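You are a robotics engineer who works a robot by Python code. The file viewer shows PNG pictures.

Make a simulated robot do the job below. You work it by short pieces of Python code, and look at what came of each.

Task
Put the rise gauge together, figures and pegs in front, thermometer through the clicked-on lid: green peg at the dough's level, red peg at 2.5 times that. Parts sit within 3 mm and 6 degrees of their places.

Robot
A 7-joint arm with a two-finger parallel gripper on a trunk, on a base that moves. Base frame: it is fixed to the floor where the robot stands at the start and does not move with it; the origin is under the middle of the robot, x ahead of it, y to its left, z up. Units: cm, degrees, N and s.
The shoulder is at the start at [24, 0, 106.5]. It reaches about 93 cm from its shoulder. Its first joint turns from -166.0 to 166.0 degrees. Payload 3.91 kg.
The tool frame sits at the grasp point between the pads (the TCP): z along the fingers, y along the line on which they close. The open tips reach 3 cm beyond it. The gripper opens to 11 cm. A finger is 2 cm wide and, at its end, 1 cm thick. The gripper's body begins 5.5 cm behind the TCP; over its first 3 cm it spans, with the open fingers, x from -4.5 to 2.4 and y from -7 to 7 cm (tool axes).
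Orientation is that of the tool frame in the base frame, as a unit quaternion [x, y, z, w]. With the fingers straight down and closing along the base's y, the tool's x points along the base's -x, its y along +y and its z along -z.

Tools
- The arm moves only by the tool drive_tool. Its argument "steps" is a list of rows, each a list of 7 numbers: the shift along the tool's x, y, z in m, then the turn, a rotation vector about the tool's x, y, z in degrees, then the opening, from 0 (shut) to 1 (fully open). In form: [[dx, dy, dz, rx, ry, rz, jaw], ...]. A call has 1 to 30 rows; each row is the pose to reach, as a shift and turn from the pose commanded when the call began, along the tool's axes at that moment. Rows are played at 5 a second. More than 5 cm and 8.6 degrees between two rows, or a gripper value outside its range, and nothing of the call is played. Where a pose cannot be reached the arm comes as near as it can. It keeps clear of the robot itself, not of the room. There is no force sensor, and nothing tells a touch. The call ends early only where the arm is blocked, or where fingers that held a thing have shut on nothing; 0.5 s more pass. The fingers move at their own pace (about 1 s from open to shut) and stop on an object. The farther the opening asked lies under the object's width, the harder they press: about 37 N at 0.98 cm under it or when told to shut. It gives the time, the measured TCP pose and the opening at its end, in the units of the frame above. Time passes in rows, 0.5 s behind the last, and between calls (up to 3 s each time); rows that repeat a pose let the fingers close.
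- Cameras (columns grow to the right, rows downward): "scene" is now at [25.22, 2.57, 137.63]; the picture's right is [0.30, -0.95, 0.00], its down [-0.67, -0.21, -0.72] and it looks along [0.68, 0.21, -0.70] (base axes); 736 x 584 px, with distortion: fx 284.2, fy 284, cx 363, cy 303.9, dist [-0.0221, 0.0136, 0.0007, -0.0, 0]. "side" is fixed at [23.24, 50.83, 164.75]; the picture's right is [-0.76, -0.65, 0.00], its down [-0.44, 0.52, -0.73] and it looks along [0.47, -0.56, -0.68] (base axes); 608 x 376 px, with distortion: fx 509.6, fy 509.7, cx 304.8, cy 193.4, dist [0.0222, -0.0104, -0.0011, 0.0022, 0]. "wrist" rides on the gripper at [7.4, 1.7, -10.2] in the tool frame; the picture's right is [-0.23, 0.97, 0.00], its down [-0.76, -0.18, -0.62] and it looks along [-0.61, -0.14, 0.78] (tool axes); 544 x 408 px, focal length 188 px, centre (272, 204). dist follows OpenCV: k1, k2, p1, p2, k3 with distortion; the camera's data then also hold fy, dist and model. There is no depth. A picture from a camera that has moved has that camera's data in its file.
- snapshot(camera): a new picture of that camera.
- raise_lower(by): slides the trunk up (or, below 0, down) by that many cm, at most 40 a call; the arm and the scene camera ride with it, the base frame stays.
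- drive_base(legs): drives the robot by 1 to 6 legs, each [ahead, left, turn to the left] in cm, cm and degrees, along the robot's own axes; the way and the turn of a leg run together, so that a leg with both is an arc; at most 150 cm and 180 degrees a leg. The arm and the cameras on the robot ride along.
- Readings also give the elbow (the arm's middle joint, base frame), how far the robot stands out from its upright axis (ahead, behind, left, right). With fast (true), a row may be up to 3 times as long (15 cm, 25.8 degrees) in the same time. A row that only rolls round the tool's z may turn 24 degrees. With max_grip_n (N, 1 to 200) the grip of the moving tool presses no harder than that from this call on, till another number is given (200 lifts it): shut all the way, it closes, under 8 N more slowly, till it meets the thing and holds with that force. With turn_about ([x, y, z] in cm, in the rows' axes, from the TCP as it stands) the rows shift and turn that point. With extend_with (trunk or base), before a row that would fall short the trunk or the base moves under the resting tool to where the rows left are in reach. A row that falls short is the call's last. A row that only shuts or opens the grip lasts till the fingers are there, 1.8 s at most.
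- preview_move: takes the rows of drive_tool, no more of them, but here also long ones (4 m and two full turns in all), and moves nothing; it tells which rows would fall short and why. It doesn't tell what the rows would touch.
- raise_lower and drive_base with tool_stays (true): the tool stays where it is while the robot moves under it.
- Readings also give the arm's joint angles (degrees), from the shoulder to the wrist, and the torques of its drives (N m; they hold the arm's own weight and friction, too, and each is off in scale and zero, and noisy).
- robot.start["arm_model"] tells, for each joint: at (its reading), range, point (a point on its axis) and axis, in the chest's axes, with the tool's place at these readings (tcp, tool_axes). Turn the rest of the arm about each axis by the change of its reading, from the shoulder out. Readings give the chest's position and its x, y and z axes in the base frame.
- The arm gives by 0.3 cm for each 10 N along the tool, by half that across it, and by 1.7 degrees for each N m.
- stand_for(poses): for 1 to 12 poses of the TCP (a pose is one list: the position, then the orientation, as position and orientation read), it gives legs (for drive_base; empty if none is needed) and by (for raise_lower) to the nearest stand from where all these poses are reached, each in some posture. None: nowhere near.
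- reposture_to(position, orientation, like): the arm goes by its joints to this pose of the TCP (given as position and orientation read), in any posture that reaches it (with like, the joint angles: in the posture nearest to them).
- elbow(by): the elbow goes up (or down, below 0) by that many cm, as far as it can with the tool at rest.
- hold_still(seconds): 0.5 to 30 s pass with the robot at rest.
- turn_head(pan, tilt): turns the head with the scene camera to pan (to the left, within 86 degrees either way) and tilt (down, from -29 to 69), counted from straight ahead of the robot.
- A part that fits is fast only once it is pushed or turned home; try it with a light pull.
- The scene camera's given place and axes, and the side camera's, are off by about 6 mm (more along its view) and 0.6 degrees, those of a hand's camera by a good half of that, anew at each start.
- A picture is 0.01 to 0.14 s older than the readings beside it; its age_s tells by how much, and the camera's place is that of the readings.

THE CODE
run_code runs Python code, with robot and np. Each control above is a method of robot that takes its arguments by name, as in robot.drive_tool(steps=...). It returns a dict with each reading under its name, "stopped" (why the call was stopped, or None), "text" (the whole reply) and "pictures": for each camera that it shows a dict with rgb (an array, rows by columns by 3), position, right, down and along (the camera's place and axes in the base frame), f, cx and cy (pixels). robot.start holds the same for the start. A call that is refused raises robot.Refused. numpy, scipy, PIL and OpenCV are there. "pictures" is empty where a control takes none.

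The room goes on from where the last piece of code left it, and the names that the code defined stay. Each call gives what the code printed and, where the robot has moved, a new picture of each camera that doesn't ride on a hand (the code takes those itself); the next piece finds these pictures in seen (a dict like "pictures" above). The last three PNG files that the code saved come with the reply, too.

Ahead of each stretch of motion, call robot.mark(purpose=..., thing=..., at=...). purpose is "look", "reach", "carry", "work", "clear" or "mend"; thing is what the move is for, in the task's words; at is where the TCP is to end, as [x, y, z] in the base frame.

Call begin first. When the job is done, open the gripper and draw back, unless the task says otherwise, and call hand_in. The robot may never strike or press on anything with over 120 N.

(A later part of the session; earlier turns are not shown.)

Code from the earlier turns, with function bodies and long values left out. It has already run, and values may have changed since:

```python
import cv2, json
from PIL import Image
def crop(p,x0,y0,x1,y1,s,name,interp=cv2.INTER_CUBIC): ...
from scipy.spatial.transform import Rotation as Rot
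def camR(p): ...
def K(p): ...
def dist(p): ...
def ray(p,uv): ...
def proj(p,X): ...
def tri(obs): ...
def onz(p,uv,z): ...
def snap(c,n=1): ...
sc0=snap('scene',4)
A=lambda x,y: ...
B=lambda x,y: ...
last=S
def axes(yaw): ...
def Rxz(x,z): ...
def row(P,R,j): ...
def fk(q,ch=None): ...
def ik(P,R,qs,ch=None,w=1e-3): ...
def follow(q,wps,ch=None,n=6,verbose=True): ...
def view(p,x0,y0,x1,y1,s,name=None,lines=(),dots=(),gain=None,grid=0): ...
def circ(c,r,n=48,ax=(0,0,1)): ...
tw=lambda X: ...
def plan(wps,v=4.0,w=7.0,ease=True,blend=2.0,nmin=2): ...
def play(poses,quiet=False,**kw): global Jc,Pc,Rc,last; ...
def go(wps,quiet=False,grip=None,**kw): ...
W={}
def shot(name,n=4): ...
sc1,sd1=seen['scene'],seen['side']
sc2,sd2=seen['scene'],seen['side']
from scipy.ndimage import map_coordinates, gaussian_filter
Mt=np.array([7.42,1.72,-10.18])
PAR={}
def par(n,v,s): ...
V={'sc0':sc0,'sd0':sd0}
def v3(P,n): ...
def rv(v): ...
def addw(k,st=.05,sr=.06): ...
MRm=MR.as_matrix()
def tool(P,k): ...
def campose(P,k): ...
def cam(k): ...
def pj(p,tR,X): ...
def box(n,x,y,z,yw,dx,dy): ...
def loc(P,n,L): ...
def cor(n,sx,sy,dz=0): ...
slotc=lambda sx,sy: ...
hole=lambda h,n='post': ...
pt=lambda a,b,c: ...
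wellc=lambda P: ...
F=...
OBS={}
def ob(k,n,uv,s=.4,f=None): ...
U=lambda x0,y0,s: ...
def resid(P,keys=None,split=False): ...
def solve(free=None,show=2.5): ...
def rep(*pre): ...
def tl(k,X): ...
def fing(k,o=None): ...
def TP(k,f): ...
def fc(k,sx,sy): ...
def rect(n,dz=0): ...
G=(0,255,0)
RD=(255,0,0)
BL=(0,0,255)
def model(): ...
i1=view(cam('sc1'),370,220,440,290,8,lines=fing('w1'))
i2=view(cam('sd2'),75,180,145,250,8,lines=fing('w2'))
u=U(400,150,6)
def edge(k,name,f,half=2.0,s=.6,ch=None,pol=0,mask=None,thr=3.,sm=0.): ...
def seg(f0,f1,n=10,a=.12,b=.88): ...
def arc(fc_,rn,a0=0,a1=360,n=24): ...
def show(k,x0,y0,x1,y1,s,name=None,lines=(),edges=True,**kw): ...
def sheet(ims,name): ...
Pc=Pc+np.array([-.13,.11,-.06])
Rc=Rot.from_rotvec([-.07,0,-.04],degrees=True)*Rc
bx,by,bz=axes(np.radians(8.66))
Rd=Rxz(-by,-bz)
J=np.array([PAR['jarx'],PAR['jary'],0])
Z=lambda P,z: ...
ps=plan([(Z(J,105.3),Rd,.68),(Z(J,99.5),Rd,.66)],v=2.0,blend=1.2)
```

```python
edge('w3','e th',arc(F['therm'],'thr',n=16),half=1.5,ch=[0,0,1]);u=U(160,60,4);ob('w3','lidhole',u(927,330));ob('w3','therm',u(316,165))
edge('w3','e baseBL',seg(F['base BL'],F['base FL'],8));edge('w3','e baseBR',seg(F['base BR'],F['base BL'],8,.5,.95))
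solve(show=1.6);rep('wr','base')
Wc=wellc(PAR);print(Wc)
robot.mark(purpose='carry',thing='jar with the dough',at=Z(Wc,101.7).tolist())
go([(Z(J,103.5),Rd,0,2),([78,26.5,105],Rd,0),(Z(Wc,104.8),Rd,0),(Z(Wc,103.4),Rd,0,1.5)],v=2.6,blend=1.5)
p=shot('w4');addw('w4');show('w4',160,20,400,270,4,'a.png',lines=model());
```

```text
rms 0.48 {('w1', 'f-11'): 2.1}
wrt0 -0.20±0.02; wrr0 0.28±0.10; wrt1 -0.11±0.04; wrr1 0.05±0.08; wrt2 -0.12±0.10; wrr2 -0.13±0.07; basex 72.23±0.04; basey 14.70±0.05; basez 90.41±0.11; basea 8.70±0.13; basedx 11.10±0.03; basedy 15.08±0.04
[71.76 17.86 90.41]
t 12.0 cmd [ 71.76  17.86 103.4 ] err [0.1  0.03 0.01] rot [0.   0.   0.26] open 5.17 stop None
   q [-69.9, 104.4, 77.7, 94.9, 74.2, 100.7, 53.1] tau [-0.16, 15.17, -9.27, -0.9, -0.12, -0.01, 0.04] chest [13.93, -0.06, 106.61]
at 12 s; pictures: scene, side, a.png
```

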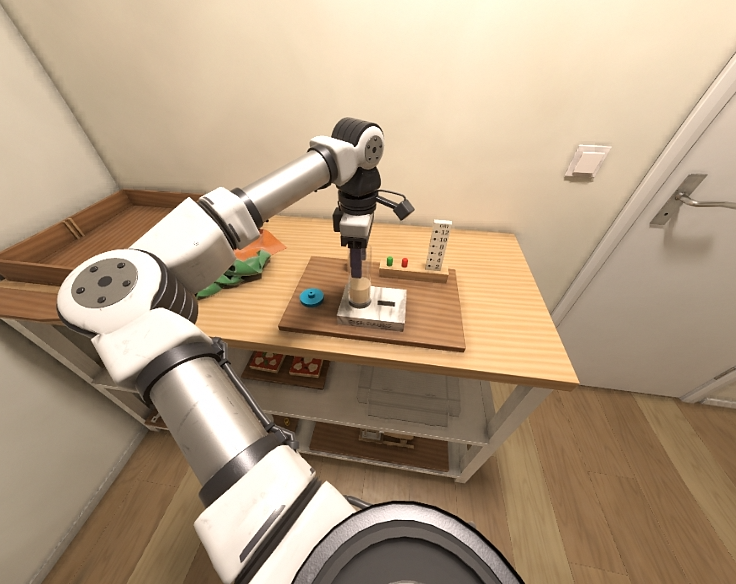

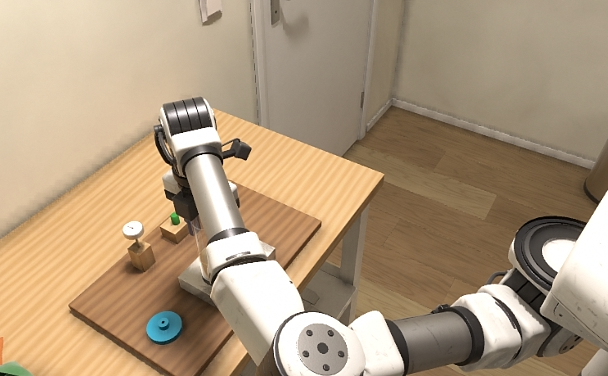

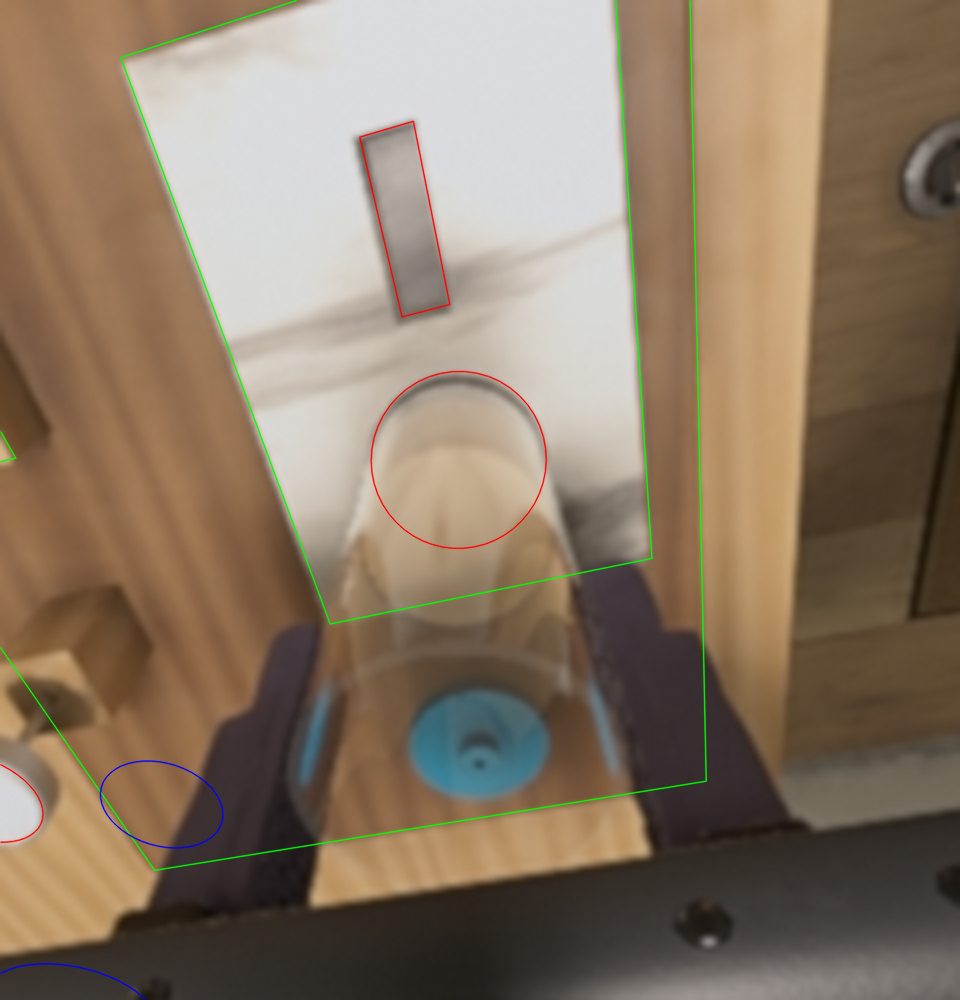

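```python
def baseedges(k,sides=(('FL','FR'),('FR','BR'),('BR','BL')),**kw):
    for a_,b_ in sides: edge(k,'e base'+a_,seg(F['base '+a_],F['base '+b_],10),half=1.5,**kw)
def slotedges(k):
    for a_,b_ in(('FL','FR'),('FR','BR'),('BR','BL'),('BL','FL')): edge(k,'e slot'+a_,seg(F['slot '+a_],F['slot '+b_],6,.2,.8),half=1.8)
for n in('FL','FR','BL','BR'): OBS.pop(('w1','slot '+n))
baseedges('w4');slotedges('w4');edge('w4','e well',arc(wellc,'wellr',230,330,10),half=1.2)
ob('w4','lidhole',U(160,20,4)(479,764))
par('hjx',0,.5);par('hjy',0,.5)
hj=TP('w4',lambda P:[P['hjx'],P['hjy'],99.5-P['doz']])
edge('w4','e dough',arc(hj,'dor'),half=1.5,ch=[1,0,-1],thr=2)
solve(show=1.6);rep('wr','base','slot','well','hj')
t,R=tool(PAR,'w4');print(t-Pc,(Rot.from_matrix(R)*Rc.inv()).as_rotvec(degrees=True),'dough',hj(PAR),'well',wellc(PAR))
V['sc4']=snap('scene',4)
L=model()+[(circ(hj(PAR),PAR['dor']),BL),(circ(hj(PAR)-[0,0,4.5],2.6),G)]
sheet([show('w4',235,40,315,190,7,lines=L),show('sc4',335,265,385,320,12,lines=L)],'a.png')
view(cam('sd0'),190,230,260,300,12,'b.png',lines=[(circ(wellc(PAR)-[0,0,d],2.7),c) for d,c in((1,G),(1.2,RD))]+[(rect('base',-3),G)]);
```

```text
rms 0.5 {('w1', 'f-11'): 2.1}
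wrt0 -0.20±0.02; wrr0 0.28±0.10; wrt1 -0.11±0.04; wrr1 0.06±0.08; wrt2 -0.13±0.10; wrr2 -0.11±0.07; basex 72.24±0.04; basey 14.72±0.05; basez 90.44±0.11; basea 8.68±0.12; basedx 11.10±0.03; basedy 15.06±0.04; slotu -0.02±0.02; slotv -3.03±0.07; slotdx 1.53±0.04; slotdy 4.07±0.15; wellu 0.00±0.02; wellv 3.20±0.02; wellr 2.65±0.01; hjx 0.09±0.06; hjy -0.02±0.03
[ 0.04  0.03 -0.08] [-0.08  0.04  0.24] dough [71.83 17.8  95.71] well [71.76 17.88 90.44]
at 12 s; pictures: a.png, b.png
```

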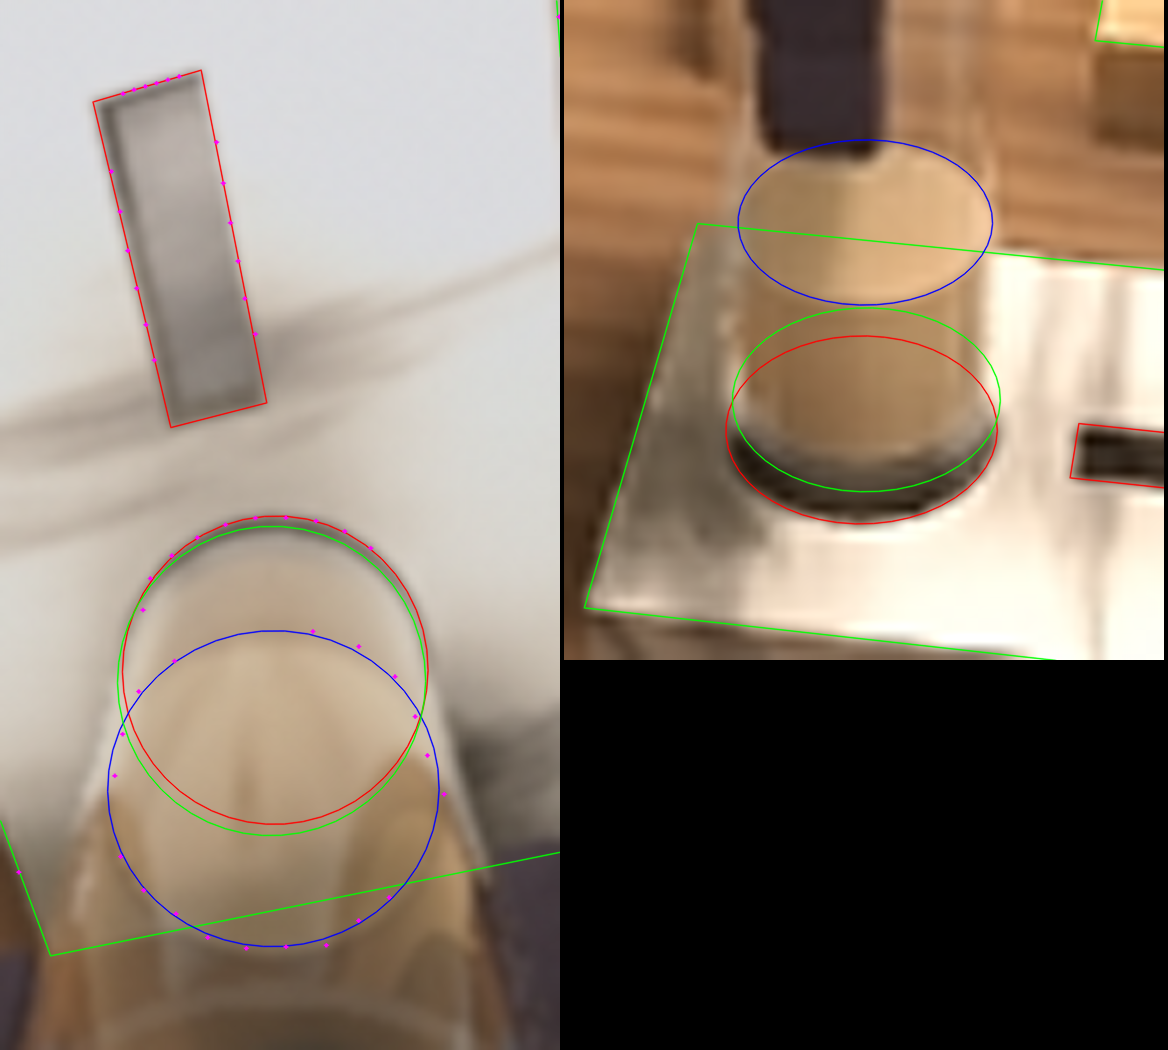

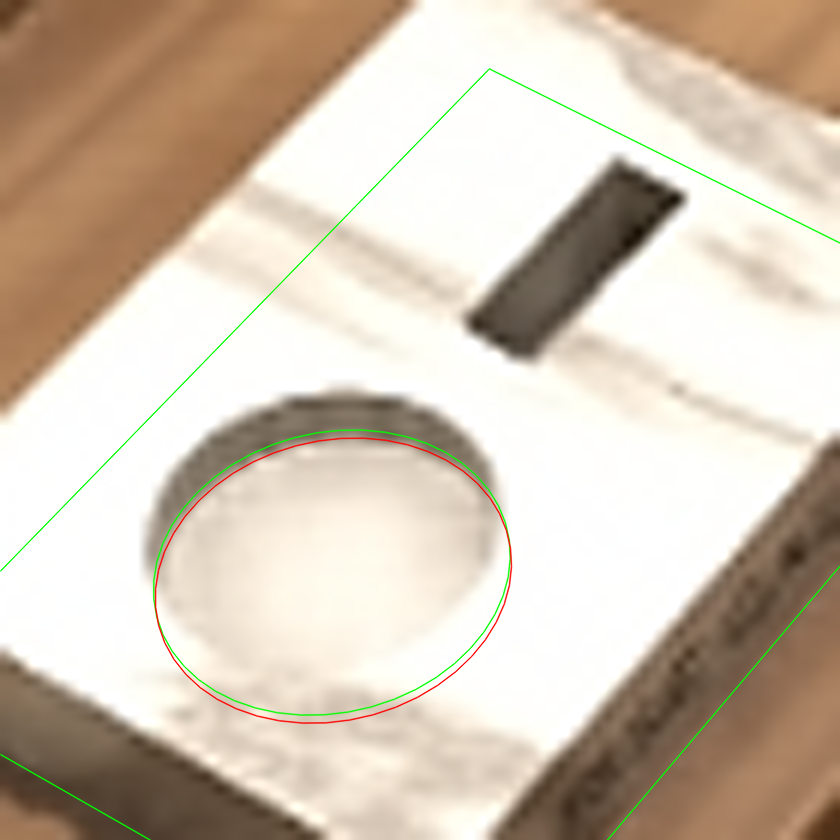

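```python
Pj=Pc+np.array([-.05,.04,0])
robot.mark(purpose='carry',thing='jar with the dough',at=Z(Pj,101.2).tolist())
go([(Z(Pj,103.1),Rd,0),(Z(Pj,101.2),Rd,0)],v=.5,blend=.5)
p=shot('w5');addw('w5');V['sc5']=snap('scene',4)
L=model()
sheet([show('w5',180,20,340,220,5,lines=L),show('sc5',335,265,385,320,12,lines=L)],'a.png')
```

```text
t 13.6 cmd [ 71.71  17.9  101.2 ] err [-0.1  -0.08  0.03] rot [0.   0.   0.26] open 5.17 stop None
   q [-70.4, 102.9, 79.1, 96.5, 75.7, 99.1, 52.7] tau [-0.51, 14.34, -8.5, -0.62, 0.06, -0.11, 0.09] chest [13.91, -0.07, 106.62]
at 14 s; pictures: scene, side, a.png
```

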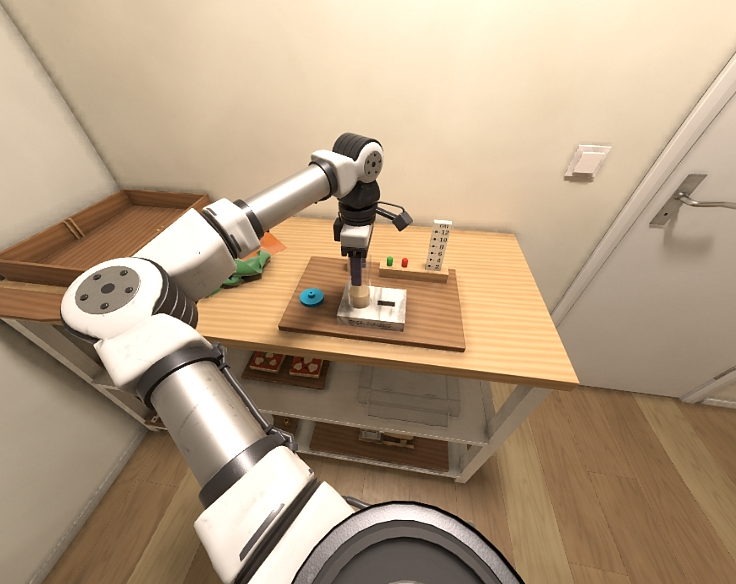

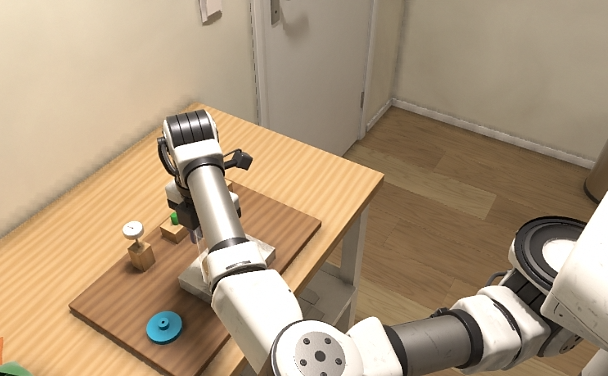

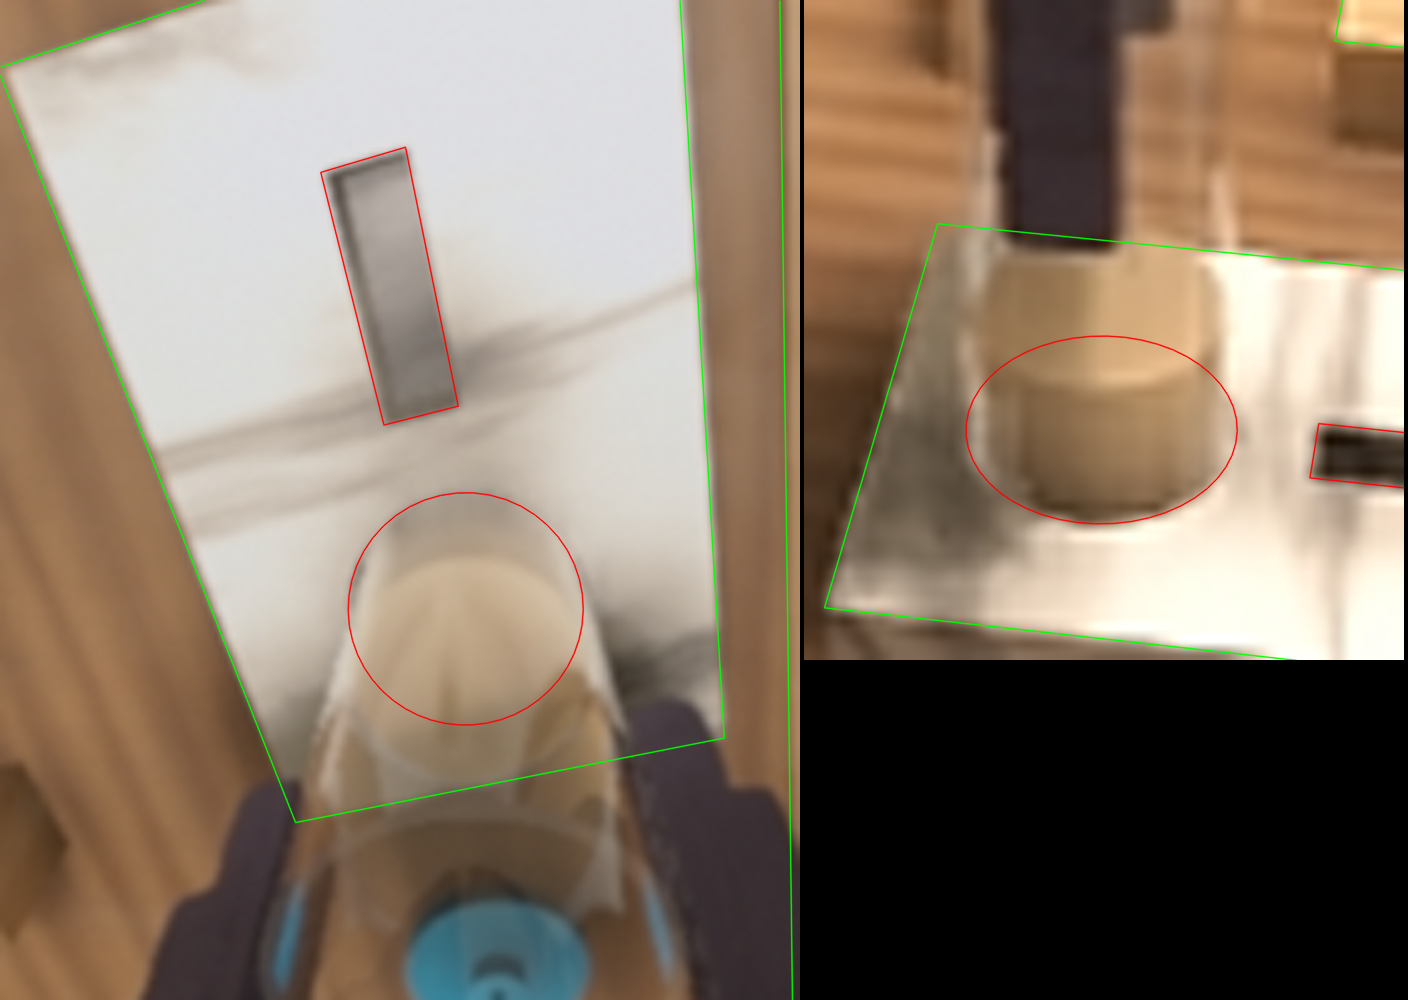

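```python
def jac(q):
    p0,r0,_=fk(q);Jm=[]
    for i in range(7):
        qq=np.array(q,float);qq[i]+=.01;p,r,_=fk(qq);Jm.append(np.r_[(p-p0)/100,(r*r0.inv()).as_rotvec()]/np.radians(.01))
    return np.array(Jm)
def force(r,r0):
    """force that the hand puts on the world, relative to reading r0"""
    Jm=jac(np.array(r['joint angles']))[:,:3];d=np.array(r['joint torques'])-np.array(r0['joint torques']);w=1/np.array([.4,.4,.3,.3,.1,.1,.1])
    return np.linalg.lstsq(Jm*w[:,None],d*w,rcond=None)[0]
def dev():
    p=robot.snapshot(camera='wrist')['pictures']['wrist'];return (p['position']-Rc.apply(Mt)+np.array(last['position']))/2-Pc
print(force(W['w5']['r'],W['w4']['r']),dev())
robot.mark(purpose='work',thing='jar with the dough',at=Z(Pj,100.85).tolist())
r=play([(Z(Pj,101.0),Rd,0),(Z(Pj,100.85),Rd,0)]);print(force(r,W['w4']['r']),dev())
```

```text
[ 0.68  0.45 -2.34] [-0.06 -0.01  0.04]
t 14.2 cmd [ 71.71  17.9  100.85] err [-0.11 -0.08  0.37] rot [-0.07 -0.09  0.26] open 5.17 stop None
   q [-70.3, 102.8, 79.2, 96.4, 75.7, 99.0, 52.7] tau [0.44, 12.46, -5.82, -0.68, 0.08, -0.29, 0.11] chest [13.94, -0.04, 106.62]
[ 1.8   0.15 -9.05] [-0.07 -0.01  0.38]
at 14 s; pictures: scene, side
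```

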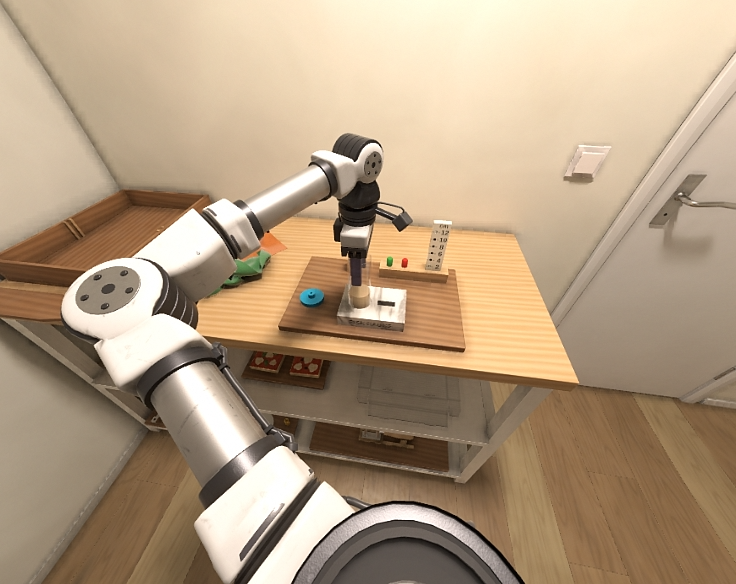

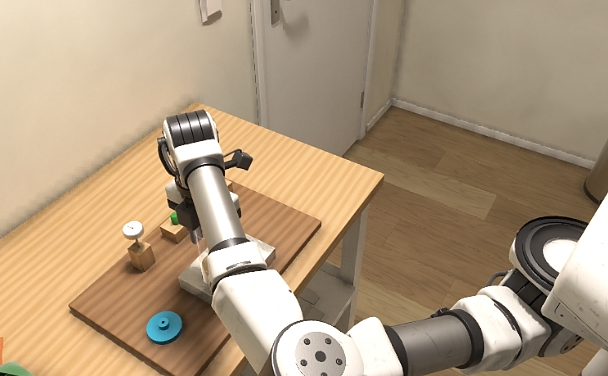

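```python
robot.mark(purpose='clear',thing='jar with the dough',at=Z(Pj,107.5).tolist())
play([(Z(Pj,101.2),Rd,0),(Z(Pj,101.2),Rd,.64)],quiet=True)
Pp=loc(PAR,'post',[0,0,0]);print(Pp)
robot.mark(purpose='reach',thing='scale post with the figures',at=Z(Pp,102.6).tolist())
go([(Z(Pj,107.5),Rd,.64,2.5),([76,15,109],Rd,.6),([85.5,5.8,108.8],Rd,.4)],v=3.2,blend=1.4)
p=shot('w6');addw('w6');V['sc6']=snap('scene',4);V['sd6']=snap('side',4)
show('w6',130,60,430,290,5,'a.png',lines=model(),grid=20);
```

```text
t 15.0 cmd [ 71.71  17.9  101.2 ] err [ 0.16 -0.01 -0.01] rot [-0.09  0.07  0.26] open 7.07 stop None
[ 89.14   3.13 104.14]
t 17.6 cmd [ 85.5   5.8 108.8] err [ 0.13  0.05 -0.02] rot [0.21 0.42 0.26] open 4.54 stop None
   q [-37.1, 109.7, 83.7, 59.7, 75.7, 105.3, 55.5] tau [0.5, 18.95, -6.98, -1.04, 0.01, -0.05, 0.12] chest [13.98, 0.07, 106.59]
at 18 s; pictures: scene, side, a.png
```

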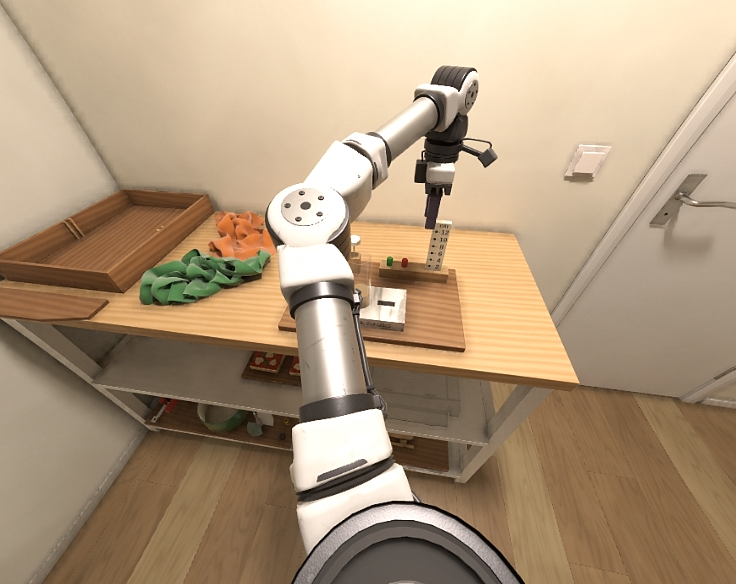

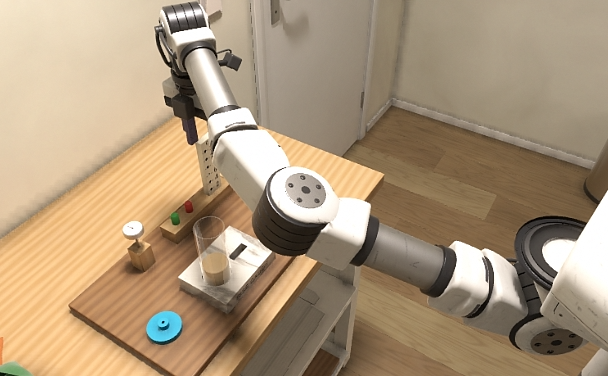

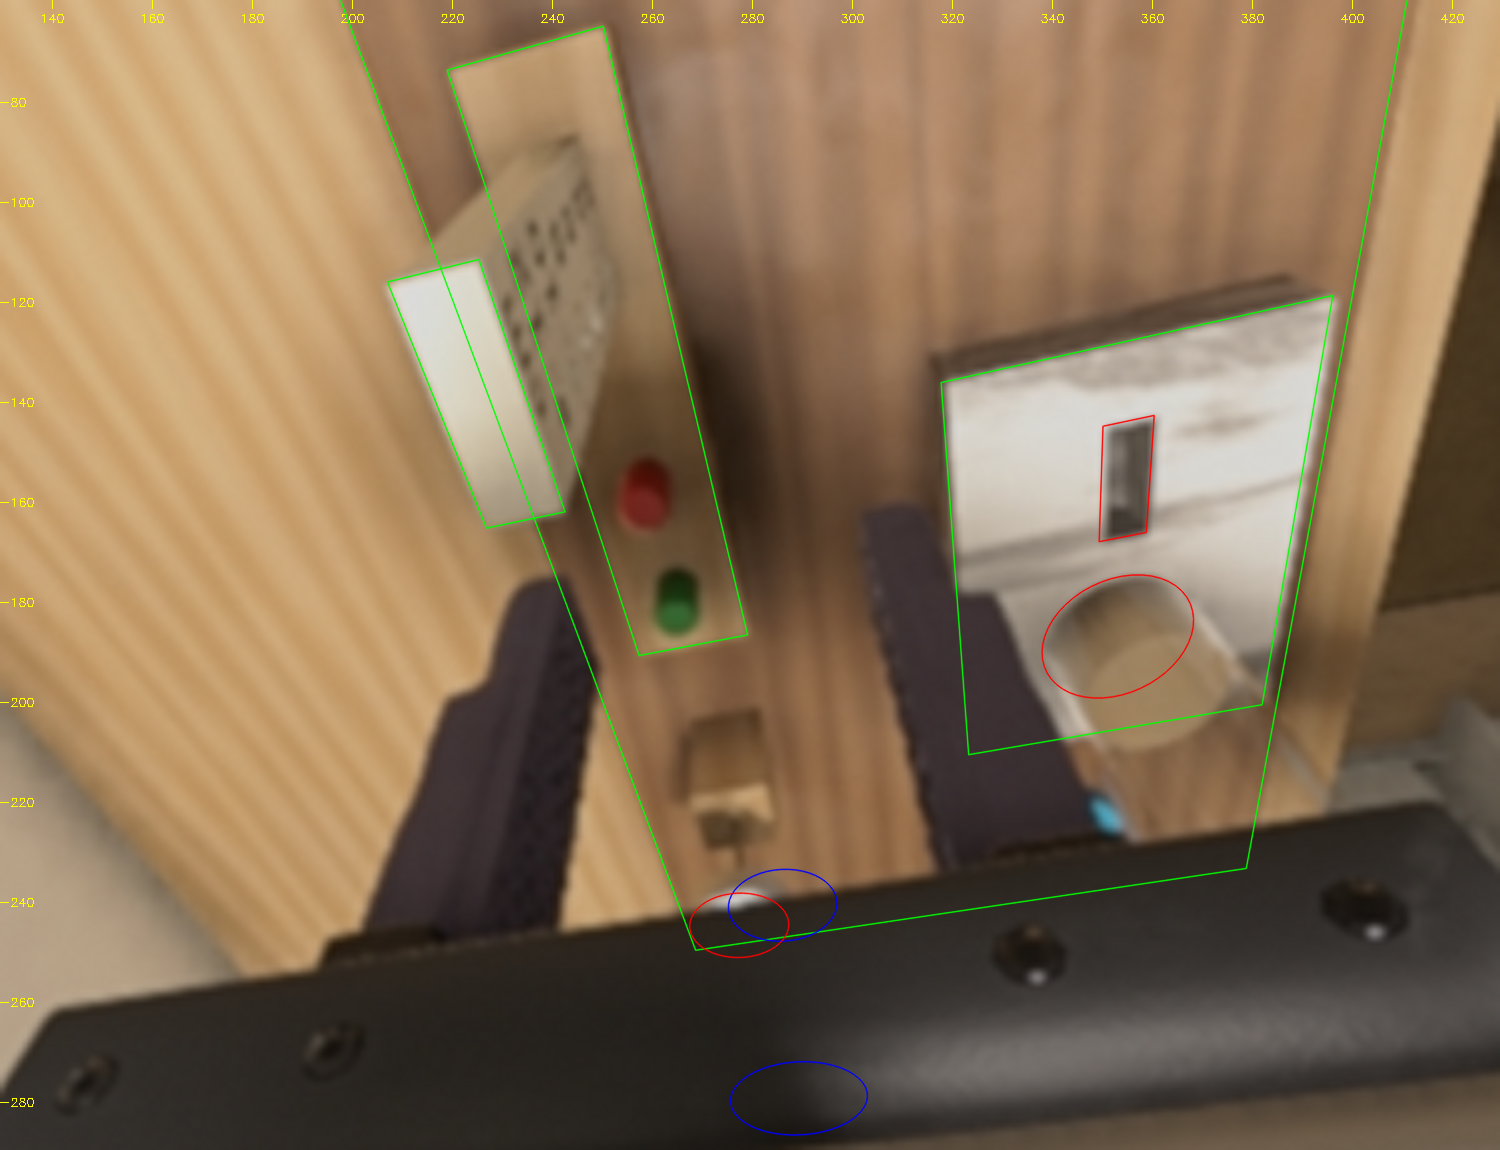

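```python
F['rack BR']=cor('rack',1,-1)
def boxedges(k,n,sides=(('FL','FR'),('FR','BR'),('BR','BL'),('BL','FL')),N=8,**kw):
    for a_,b_ in sides: edge(k,'e '+n+a_,seg(F[n+a_],F[n+b_],N),half=1.5,**kw)
baseedges('w5');slotedges('w5');baseedges('w6',(('FL','FR'),('FR','BR')));slotedges('w6')
boxedges('w6','post T',ch=[0,0,1]);boxedges('w6','rack ',(('FL','FR'),('FR','BR'),('BL','FL')))
u=U(130,60,5);ob('w6','red top',u(644,507));ob('w6','green top',u(677,619))
solve(show=1.6);rep('wr','base','slot','post','rack','gx','gy','rx','ry','peg')
def sync(k,g=1.):
    global Pc,Rc
    t,R=tool(PAR,k);e=t-V[k]['Pc'];er=(Rot.from_matrix(R)*V[k]['Rc'].inv()).as_rotvec()
    Pc=Pc+g*e;Rc=Rot.from_rotvec(g*er)*Rc;print('sync',e,np.degrees(er))
sync('w6',.6)
Pp=loc(PAR,'post',[0,0,0]);print(Pp)
robot.mark(purpose='reach',thing='scale post with the figures',at=Z(Pp,102.6).tolist())
ps=plan([(Z(Pp,108.3),Rd,.36),(Z(Pp,102.6),Rd,.3)],v=2.0,blend=1.0)
play(ps+[(Z(Pp,102.6),Rd,0.)],max_grip_n=35)
p=shot('w7');addw('w7');show('w7',160,40,430,270,4,'a.png',lines=model());
```

```text
rms 0.48 {('w1', 'f-11'): 2.1}
wrt0 -0.18±0.02; wrr0 0.31±0.09; wrt1 -0.10±0.04; wrr1 -0.00±0.07; wrt2 -0.17±0.09; wrr2 -0.10±0.06; basex 72.22±0.03; basey 14.70±0.05; basez 90.47±0.10; basea 8.60±0.11; basedx 11.09±0.03; basedy 15.06±0.03; rackx 88.41±0.05; racky 8.02±0.06; rackz 90.49±0.11; racka 8.55±0.19; rackdx 4.05±0.05; rackdy 18.08±0.04; postx 89.18±0.05; posty 3.10±0.06; postz 104.15±0.10; posta 8.39±0.50; postdx 1.45±0.02; postdy 4.03±0.02; slotu -0.02±0.01; slotv -3.02±0.02; slotdx 1.51±0.02; slotdy 4.07±0.03; gx 87.45±0.07; gy 14.40±0.08; rx 88.06±0.07; ry 10.42±0.08; pegz 92.70±0.12; pegr 0.70±0.50
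sync [ 0.07  0.07 -0.1 ] [0.13 0.34 0.24]
[ 89.18   3.1  104.15]
t 20.5 cmd [ 89.18   3.1  102.6 ] err [ 0.14 -0.06  0.14] rot [-0.32 -0.02 -0.15] open 1.35 stop None
   q [-30.6, 104.7, 87.5, 53.9, 79.2, 100.6, 56.9] tau [0.17, 20.38, -7.09, -0.79, 0.04, -0.18, 0.12] chest [13.98, 0.08, 106.59]
at 21 s; pictures: scene, side, a.png
```

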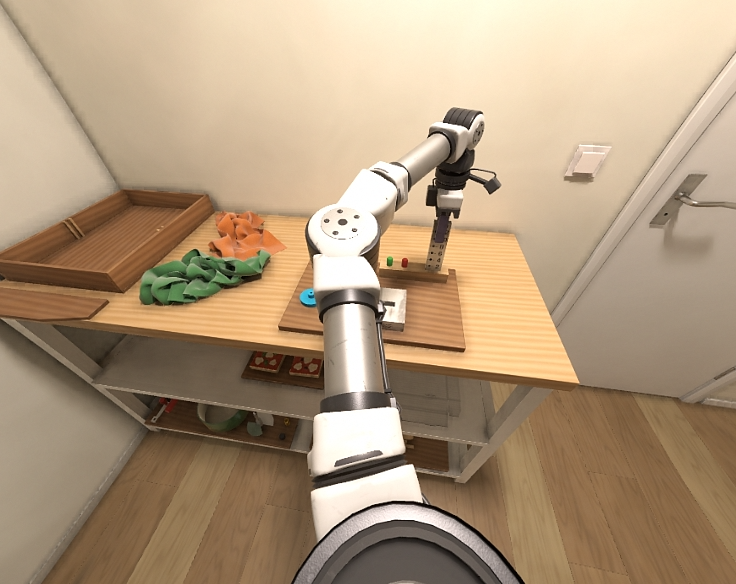

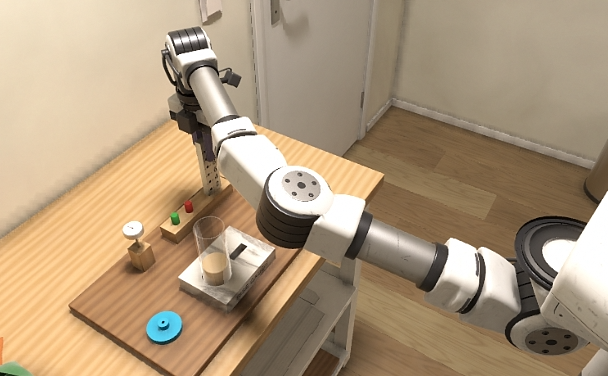

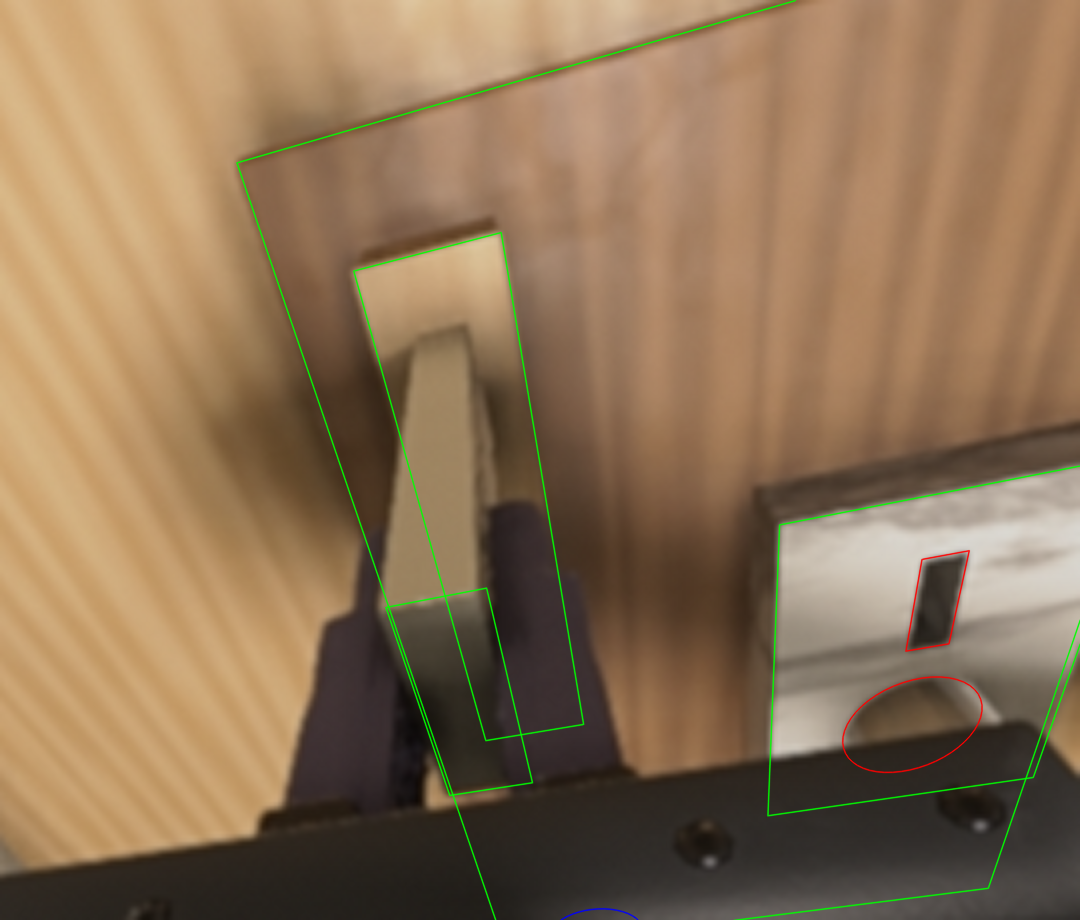

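```python
boxedges('w7','rack ',(('FR','BR'),));ob('w7','boardBR',U(160,40,4)(238,161),.6);baseedges('w7',(('FL','FR'),('FR','BR')));slotedges('w7')
edge('w7','e rackFL',seg(F['rack FL'],F['rack FR'],8,.6,.95))
solve(show=1.6);sync('w7',.5)
Sl=F['slot'](PAR);print(Sl);P0=Pc.copy()
robot.mark(purpose='carry',thing='scale post with the figures',at=Z(Sl,102.7).tolist())
go([(Z(P0,108),Rd,0,1.5),(Z(Sl,108),Rd,0),(Z(Sl,106.4),Rd,0,1.5)],v=3,blend=1.4)
p=shot('w8');addw('w8');V['sc8']=snap('scene',6);V['sd8']=snap('side',6)
sheet([show('w8',230,80,320,220,7,lines=model(),grid=20),show('sc8',355,225,425,330,9,lines=model(),grid=20)],'a.png')
```

```text
rms 0.49 {('w1', 'f-11'): 2.1}
sync [ 0.05 -0.03  0.07] [-0.27  0.01 -0.16]
[72.65 11.7  90.48]
t 23.4 cmd [ 72.65  11.7  106.4 ] err [ 0.01 -0.14 -0.12] rot [ 0.34 -0.14 -0.22] open 1.35 stop None
   q [-63.8, 107.8, 76.0, 94.9, 71.1, 101.8, 46.4] tau [0.13, 14.75, -8.97, -1.73, -0.05, -0.01, 0.09] chest [13.99, 0.09, 106.59]
at 23 s; pictures: scene, side, a.png
```

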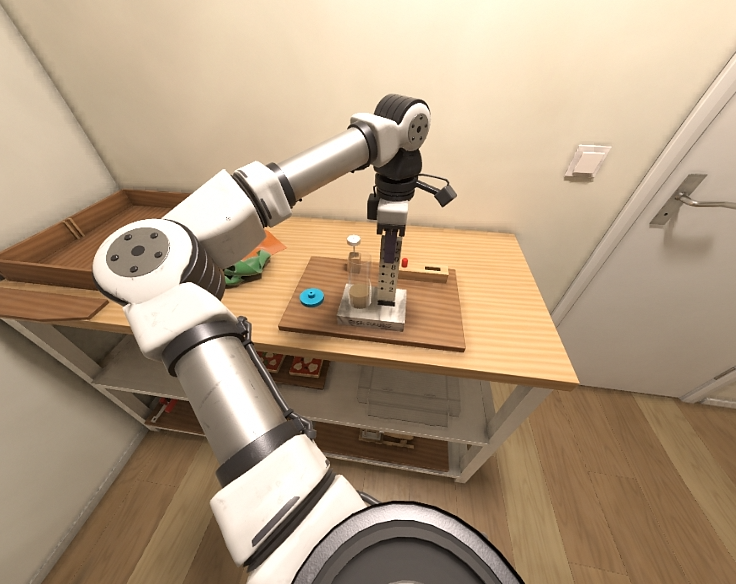

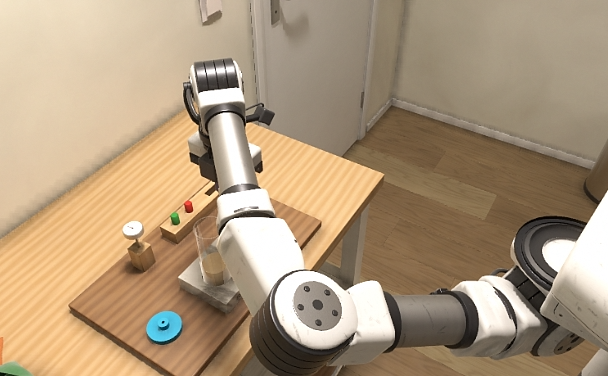

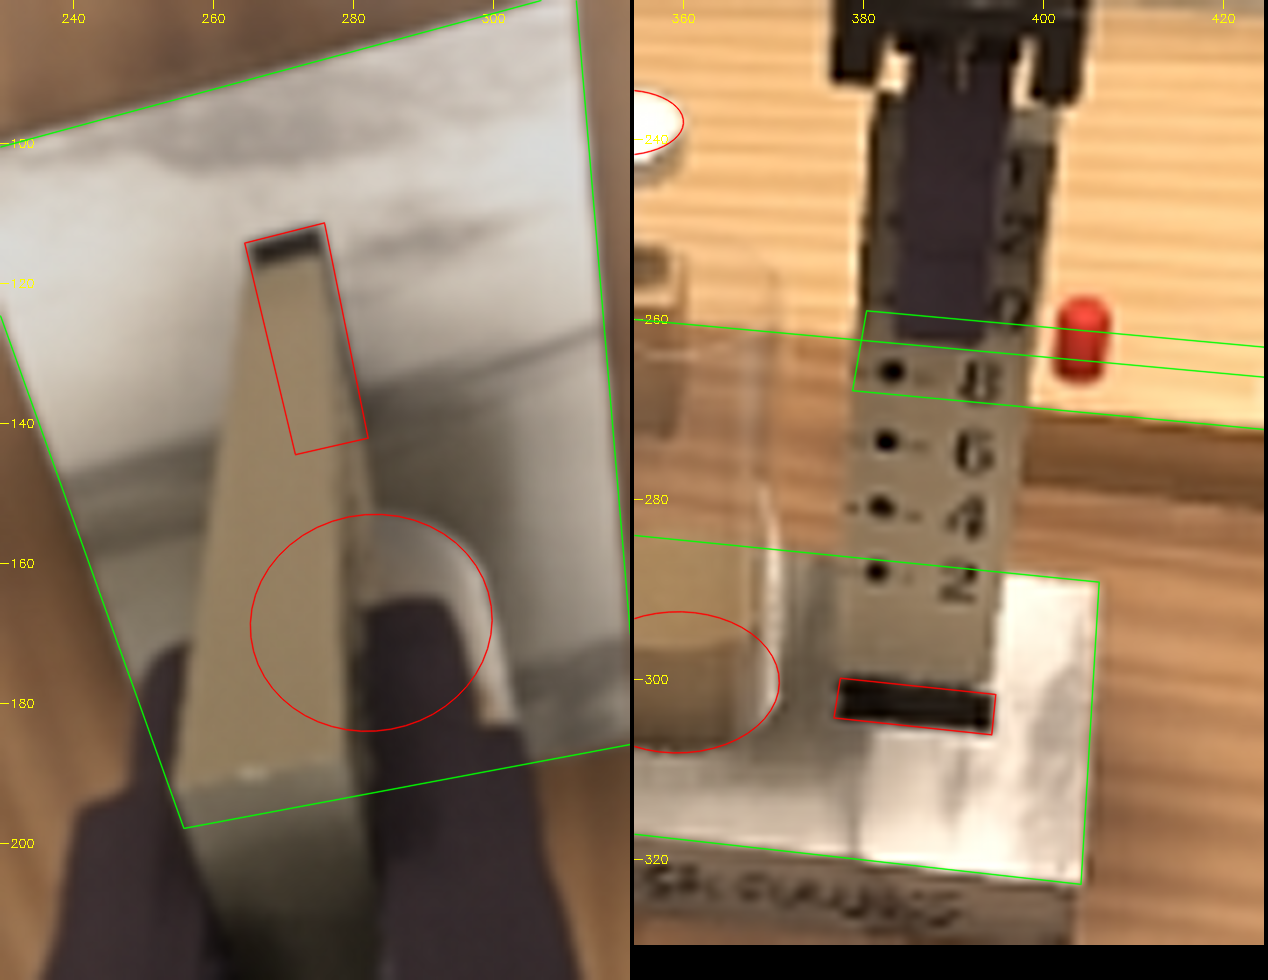

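```python
def campose(P,k):
    p=V[k]
    if k[0]=='w':
        t,R=tool(P,k);return t+R@(Mt+MRm@v3(P,'wrt')),R@MRm@rv(v3(P,'wrr'))
    c=k[:2];R=camR(p);e=v3(P,k+'_r') if k+'_r0' in P else 0
    return p['position']+R@v3(P,c+'t'),R@rv(v3(P,c+'r')+e)
def adds(k):
    for i in range(3): par(f'{k}_r{i}',0,.05)
adds('sc8')
def body(n,X,a,st=.5,sr=1.):
    for i in range(3): par(f'{n}t{i}',X[i],st);par(f'{n}r{i}',a*(i==2),sr)
    return lambda f:(lambda P:v3(P,n+'t')+np.array(f(P),float)@rv(v3(P,n+'r')).T)
hp=body('hp',Pc+[0,0,1.4],8.6);par('postL',16.2,1)
def pc(b,sx,sy,bot): return b(lambda P:[sx*.7,sy*2.0,-P['postL']*bot])
def hl(b,h): return b(lambda P:[-.7,P['holev'],P['h12']+h-12])
u=U(355,225,9)
for h,(x,y) in{8:(891,372),6:(886,441),4:(881,507),2:(877,571)}.items(): ob('sc8',f'hp{h}',u(x-634,y),.25,hl(hp,h))
def postlines(b): return [(np.array([pc(b,*s,z)(PAR) for s in[(1,1),(1,-1),(-1,-1),(-1,1),(1,1)]]),BL) for z in(0,1)]+[(np.array([pc(b,*s,z)(PAR) for z in(0,1)]),BL) for s in[(1,-1),(-1,-1),(-1,1)]]
for it in range(3):
    baseedges('w8');baseedges('sc8',(('FL','FR'),('FR','BR')))
    edge('w8','hp1',seg(pc(hp,1,-1,0),pc(hp,1,-1,1),12,.02,.97),ch=[0,0,1]);edge('w8','hp2',seg(pc(hp,-1,-1,0),pc(hp,-1,-1,1),12,.02,.97),half=1.2,ch=[1,0,0],thr=2)
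    edge('w8','hp3',seg(pc(hp,1,-1,1),pc(hp,-1,-1,1),4,.25,.75));edge('w8','hp4',seg(pc(hp,1,-1,0),pc(hp,-1,-1,0),6),half=3,ch=[1,0,0])
    edge('sc8','hp1',seg(pc(hp,-1,-1,0),pc(hp,-1,-1,1),12));edge('sc8','hp2',seg(pc(hp,-1,1,0),pc(hp,-1,1,1),12));edge('sc8','hp3',seg(pc(hp,-1,1,1),pc(hp,-1,-1,1),5))
    solve(show=1.6)
rep('hp','postL','wr','base')
foot=hp(lambda P:[0,0,-P['postL']])(PAR);print('foot',foot,'slot',F['slot'](PAR),'tool',tool(PAR,'w8')[0]-Pc)
sheet([show('w8',230,80,320,220,7,lines=model()+postlines(hp),grid=20),show('sc8',355,225,425,330,9,lines=model()+postlines(hp),grid=20)],'a.png')
```

```text
rms 0.48 {('w1', 'f-11'): 2.1}
rms 0.49 {('w1', 'f-11'): 2.1}
rms 0.49 {('w1', 'f-11'): 2.1}
wrt0 -0.18±0.02; wrr0 0.30±0.08; wrt1 -0.10±0.04; wrr1 -0.00±0.06; wrt2 -0.16±0.09; wrr2 -0.10±0.06; basex 72.23±0.03; basey 14.69±0.04; basez 90.49±0.10; basea 8.58±0.10; basedx 11.08±0.02; basedy 15.07±0.03; hpt0 72.68±0.05; hpr0 0.34±0.20; hpt1 11.69±0.07; hpr1 0.23±0.17; hpt2 107.92±0.11; hpr2 7.89±0.83; postL 15.88±0.10
foot [72.61 11.78 92.05] slot [72.66 11.7  90.49] tool [-0.03  0.02 -0.12]
at 23 s; pictures: a.png
```

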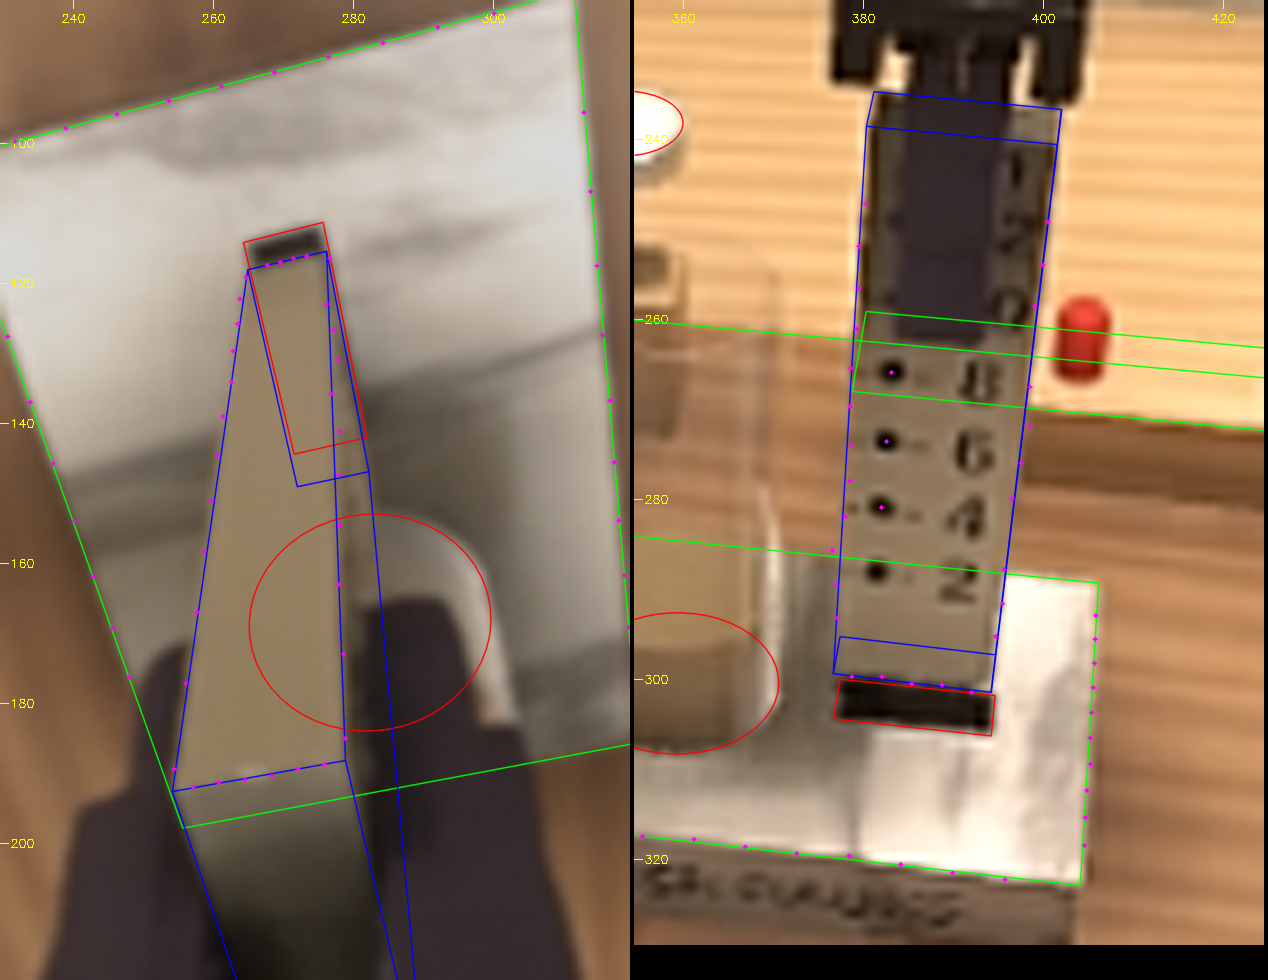

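```python
Rp=Rot.from_rotvec([-.28,-.17,.2],degrees=True)*Rc;P0=Pc.copy();r8=last
robot.mark(purpose='carry',thing='scale post with the figures',at=Z(P0,102.3).tolist())
r=go([(Z(P0,105.6),Rp,0),(Z(P0,104.4),Rp,0)],v=.5,blend=.5);print(force(r,r8),dev())
p=shot('w9');addw('w9');V['sc9']=snap('scene',3)
sheet([show('w9',230,80,320,220,6,lines=model(),grid=20),show('sc9',355,225,425,330,8,lines=model(),grid=20)],'a.png')
```

```text
t 24.9 cmd [ 72.65  11.7  104.4 ] err [ 0.01 -0.09 -0.17] rot [ 0.3  -0.15  0.06] open 1.35 stop None
   q [-64.3, 106.2, 77.3, 96.6, 72.3, 100.0, 45.4] tau [-0.28, 14.4, -9.01, -1.15, -0.05, -0.18, 0.04] chest [13.98, 0.08, 106.59]
[ 0.35 -0.41 -0.63] [ 0.    0.   -0.14]
at 25 s; pictures: scene, side, a.png
```

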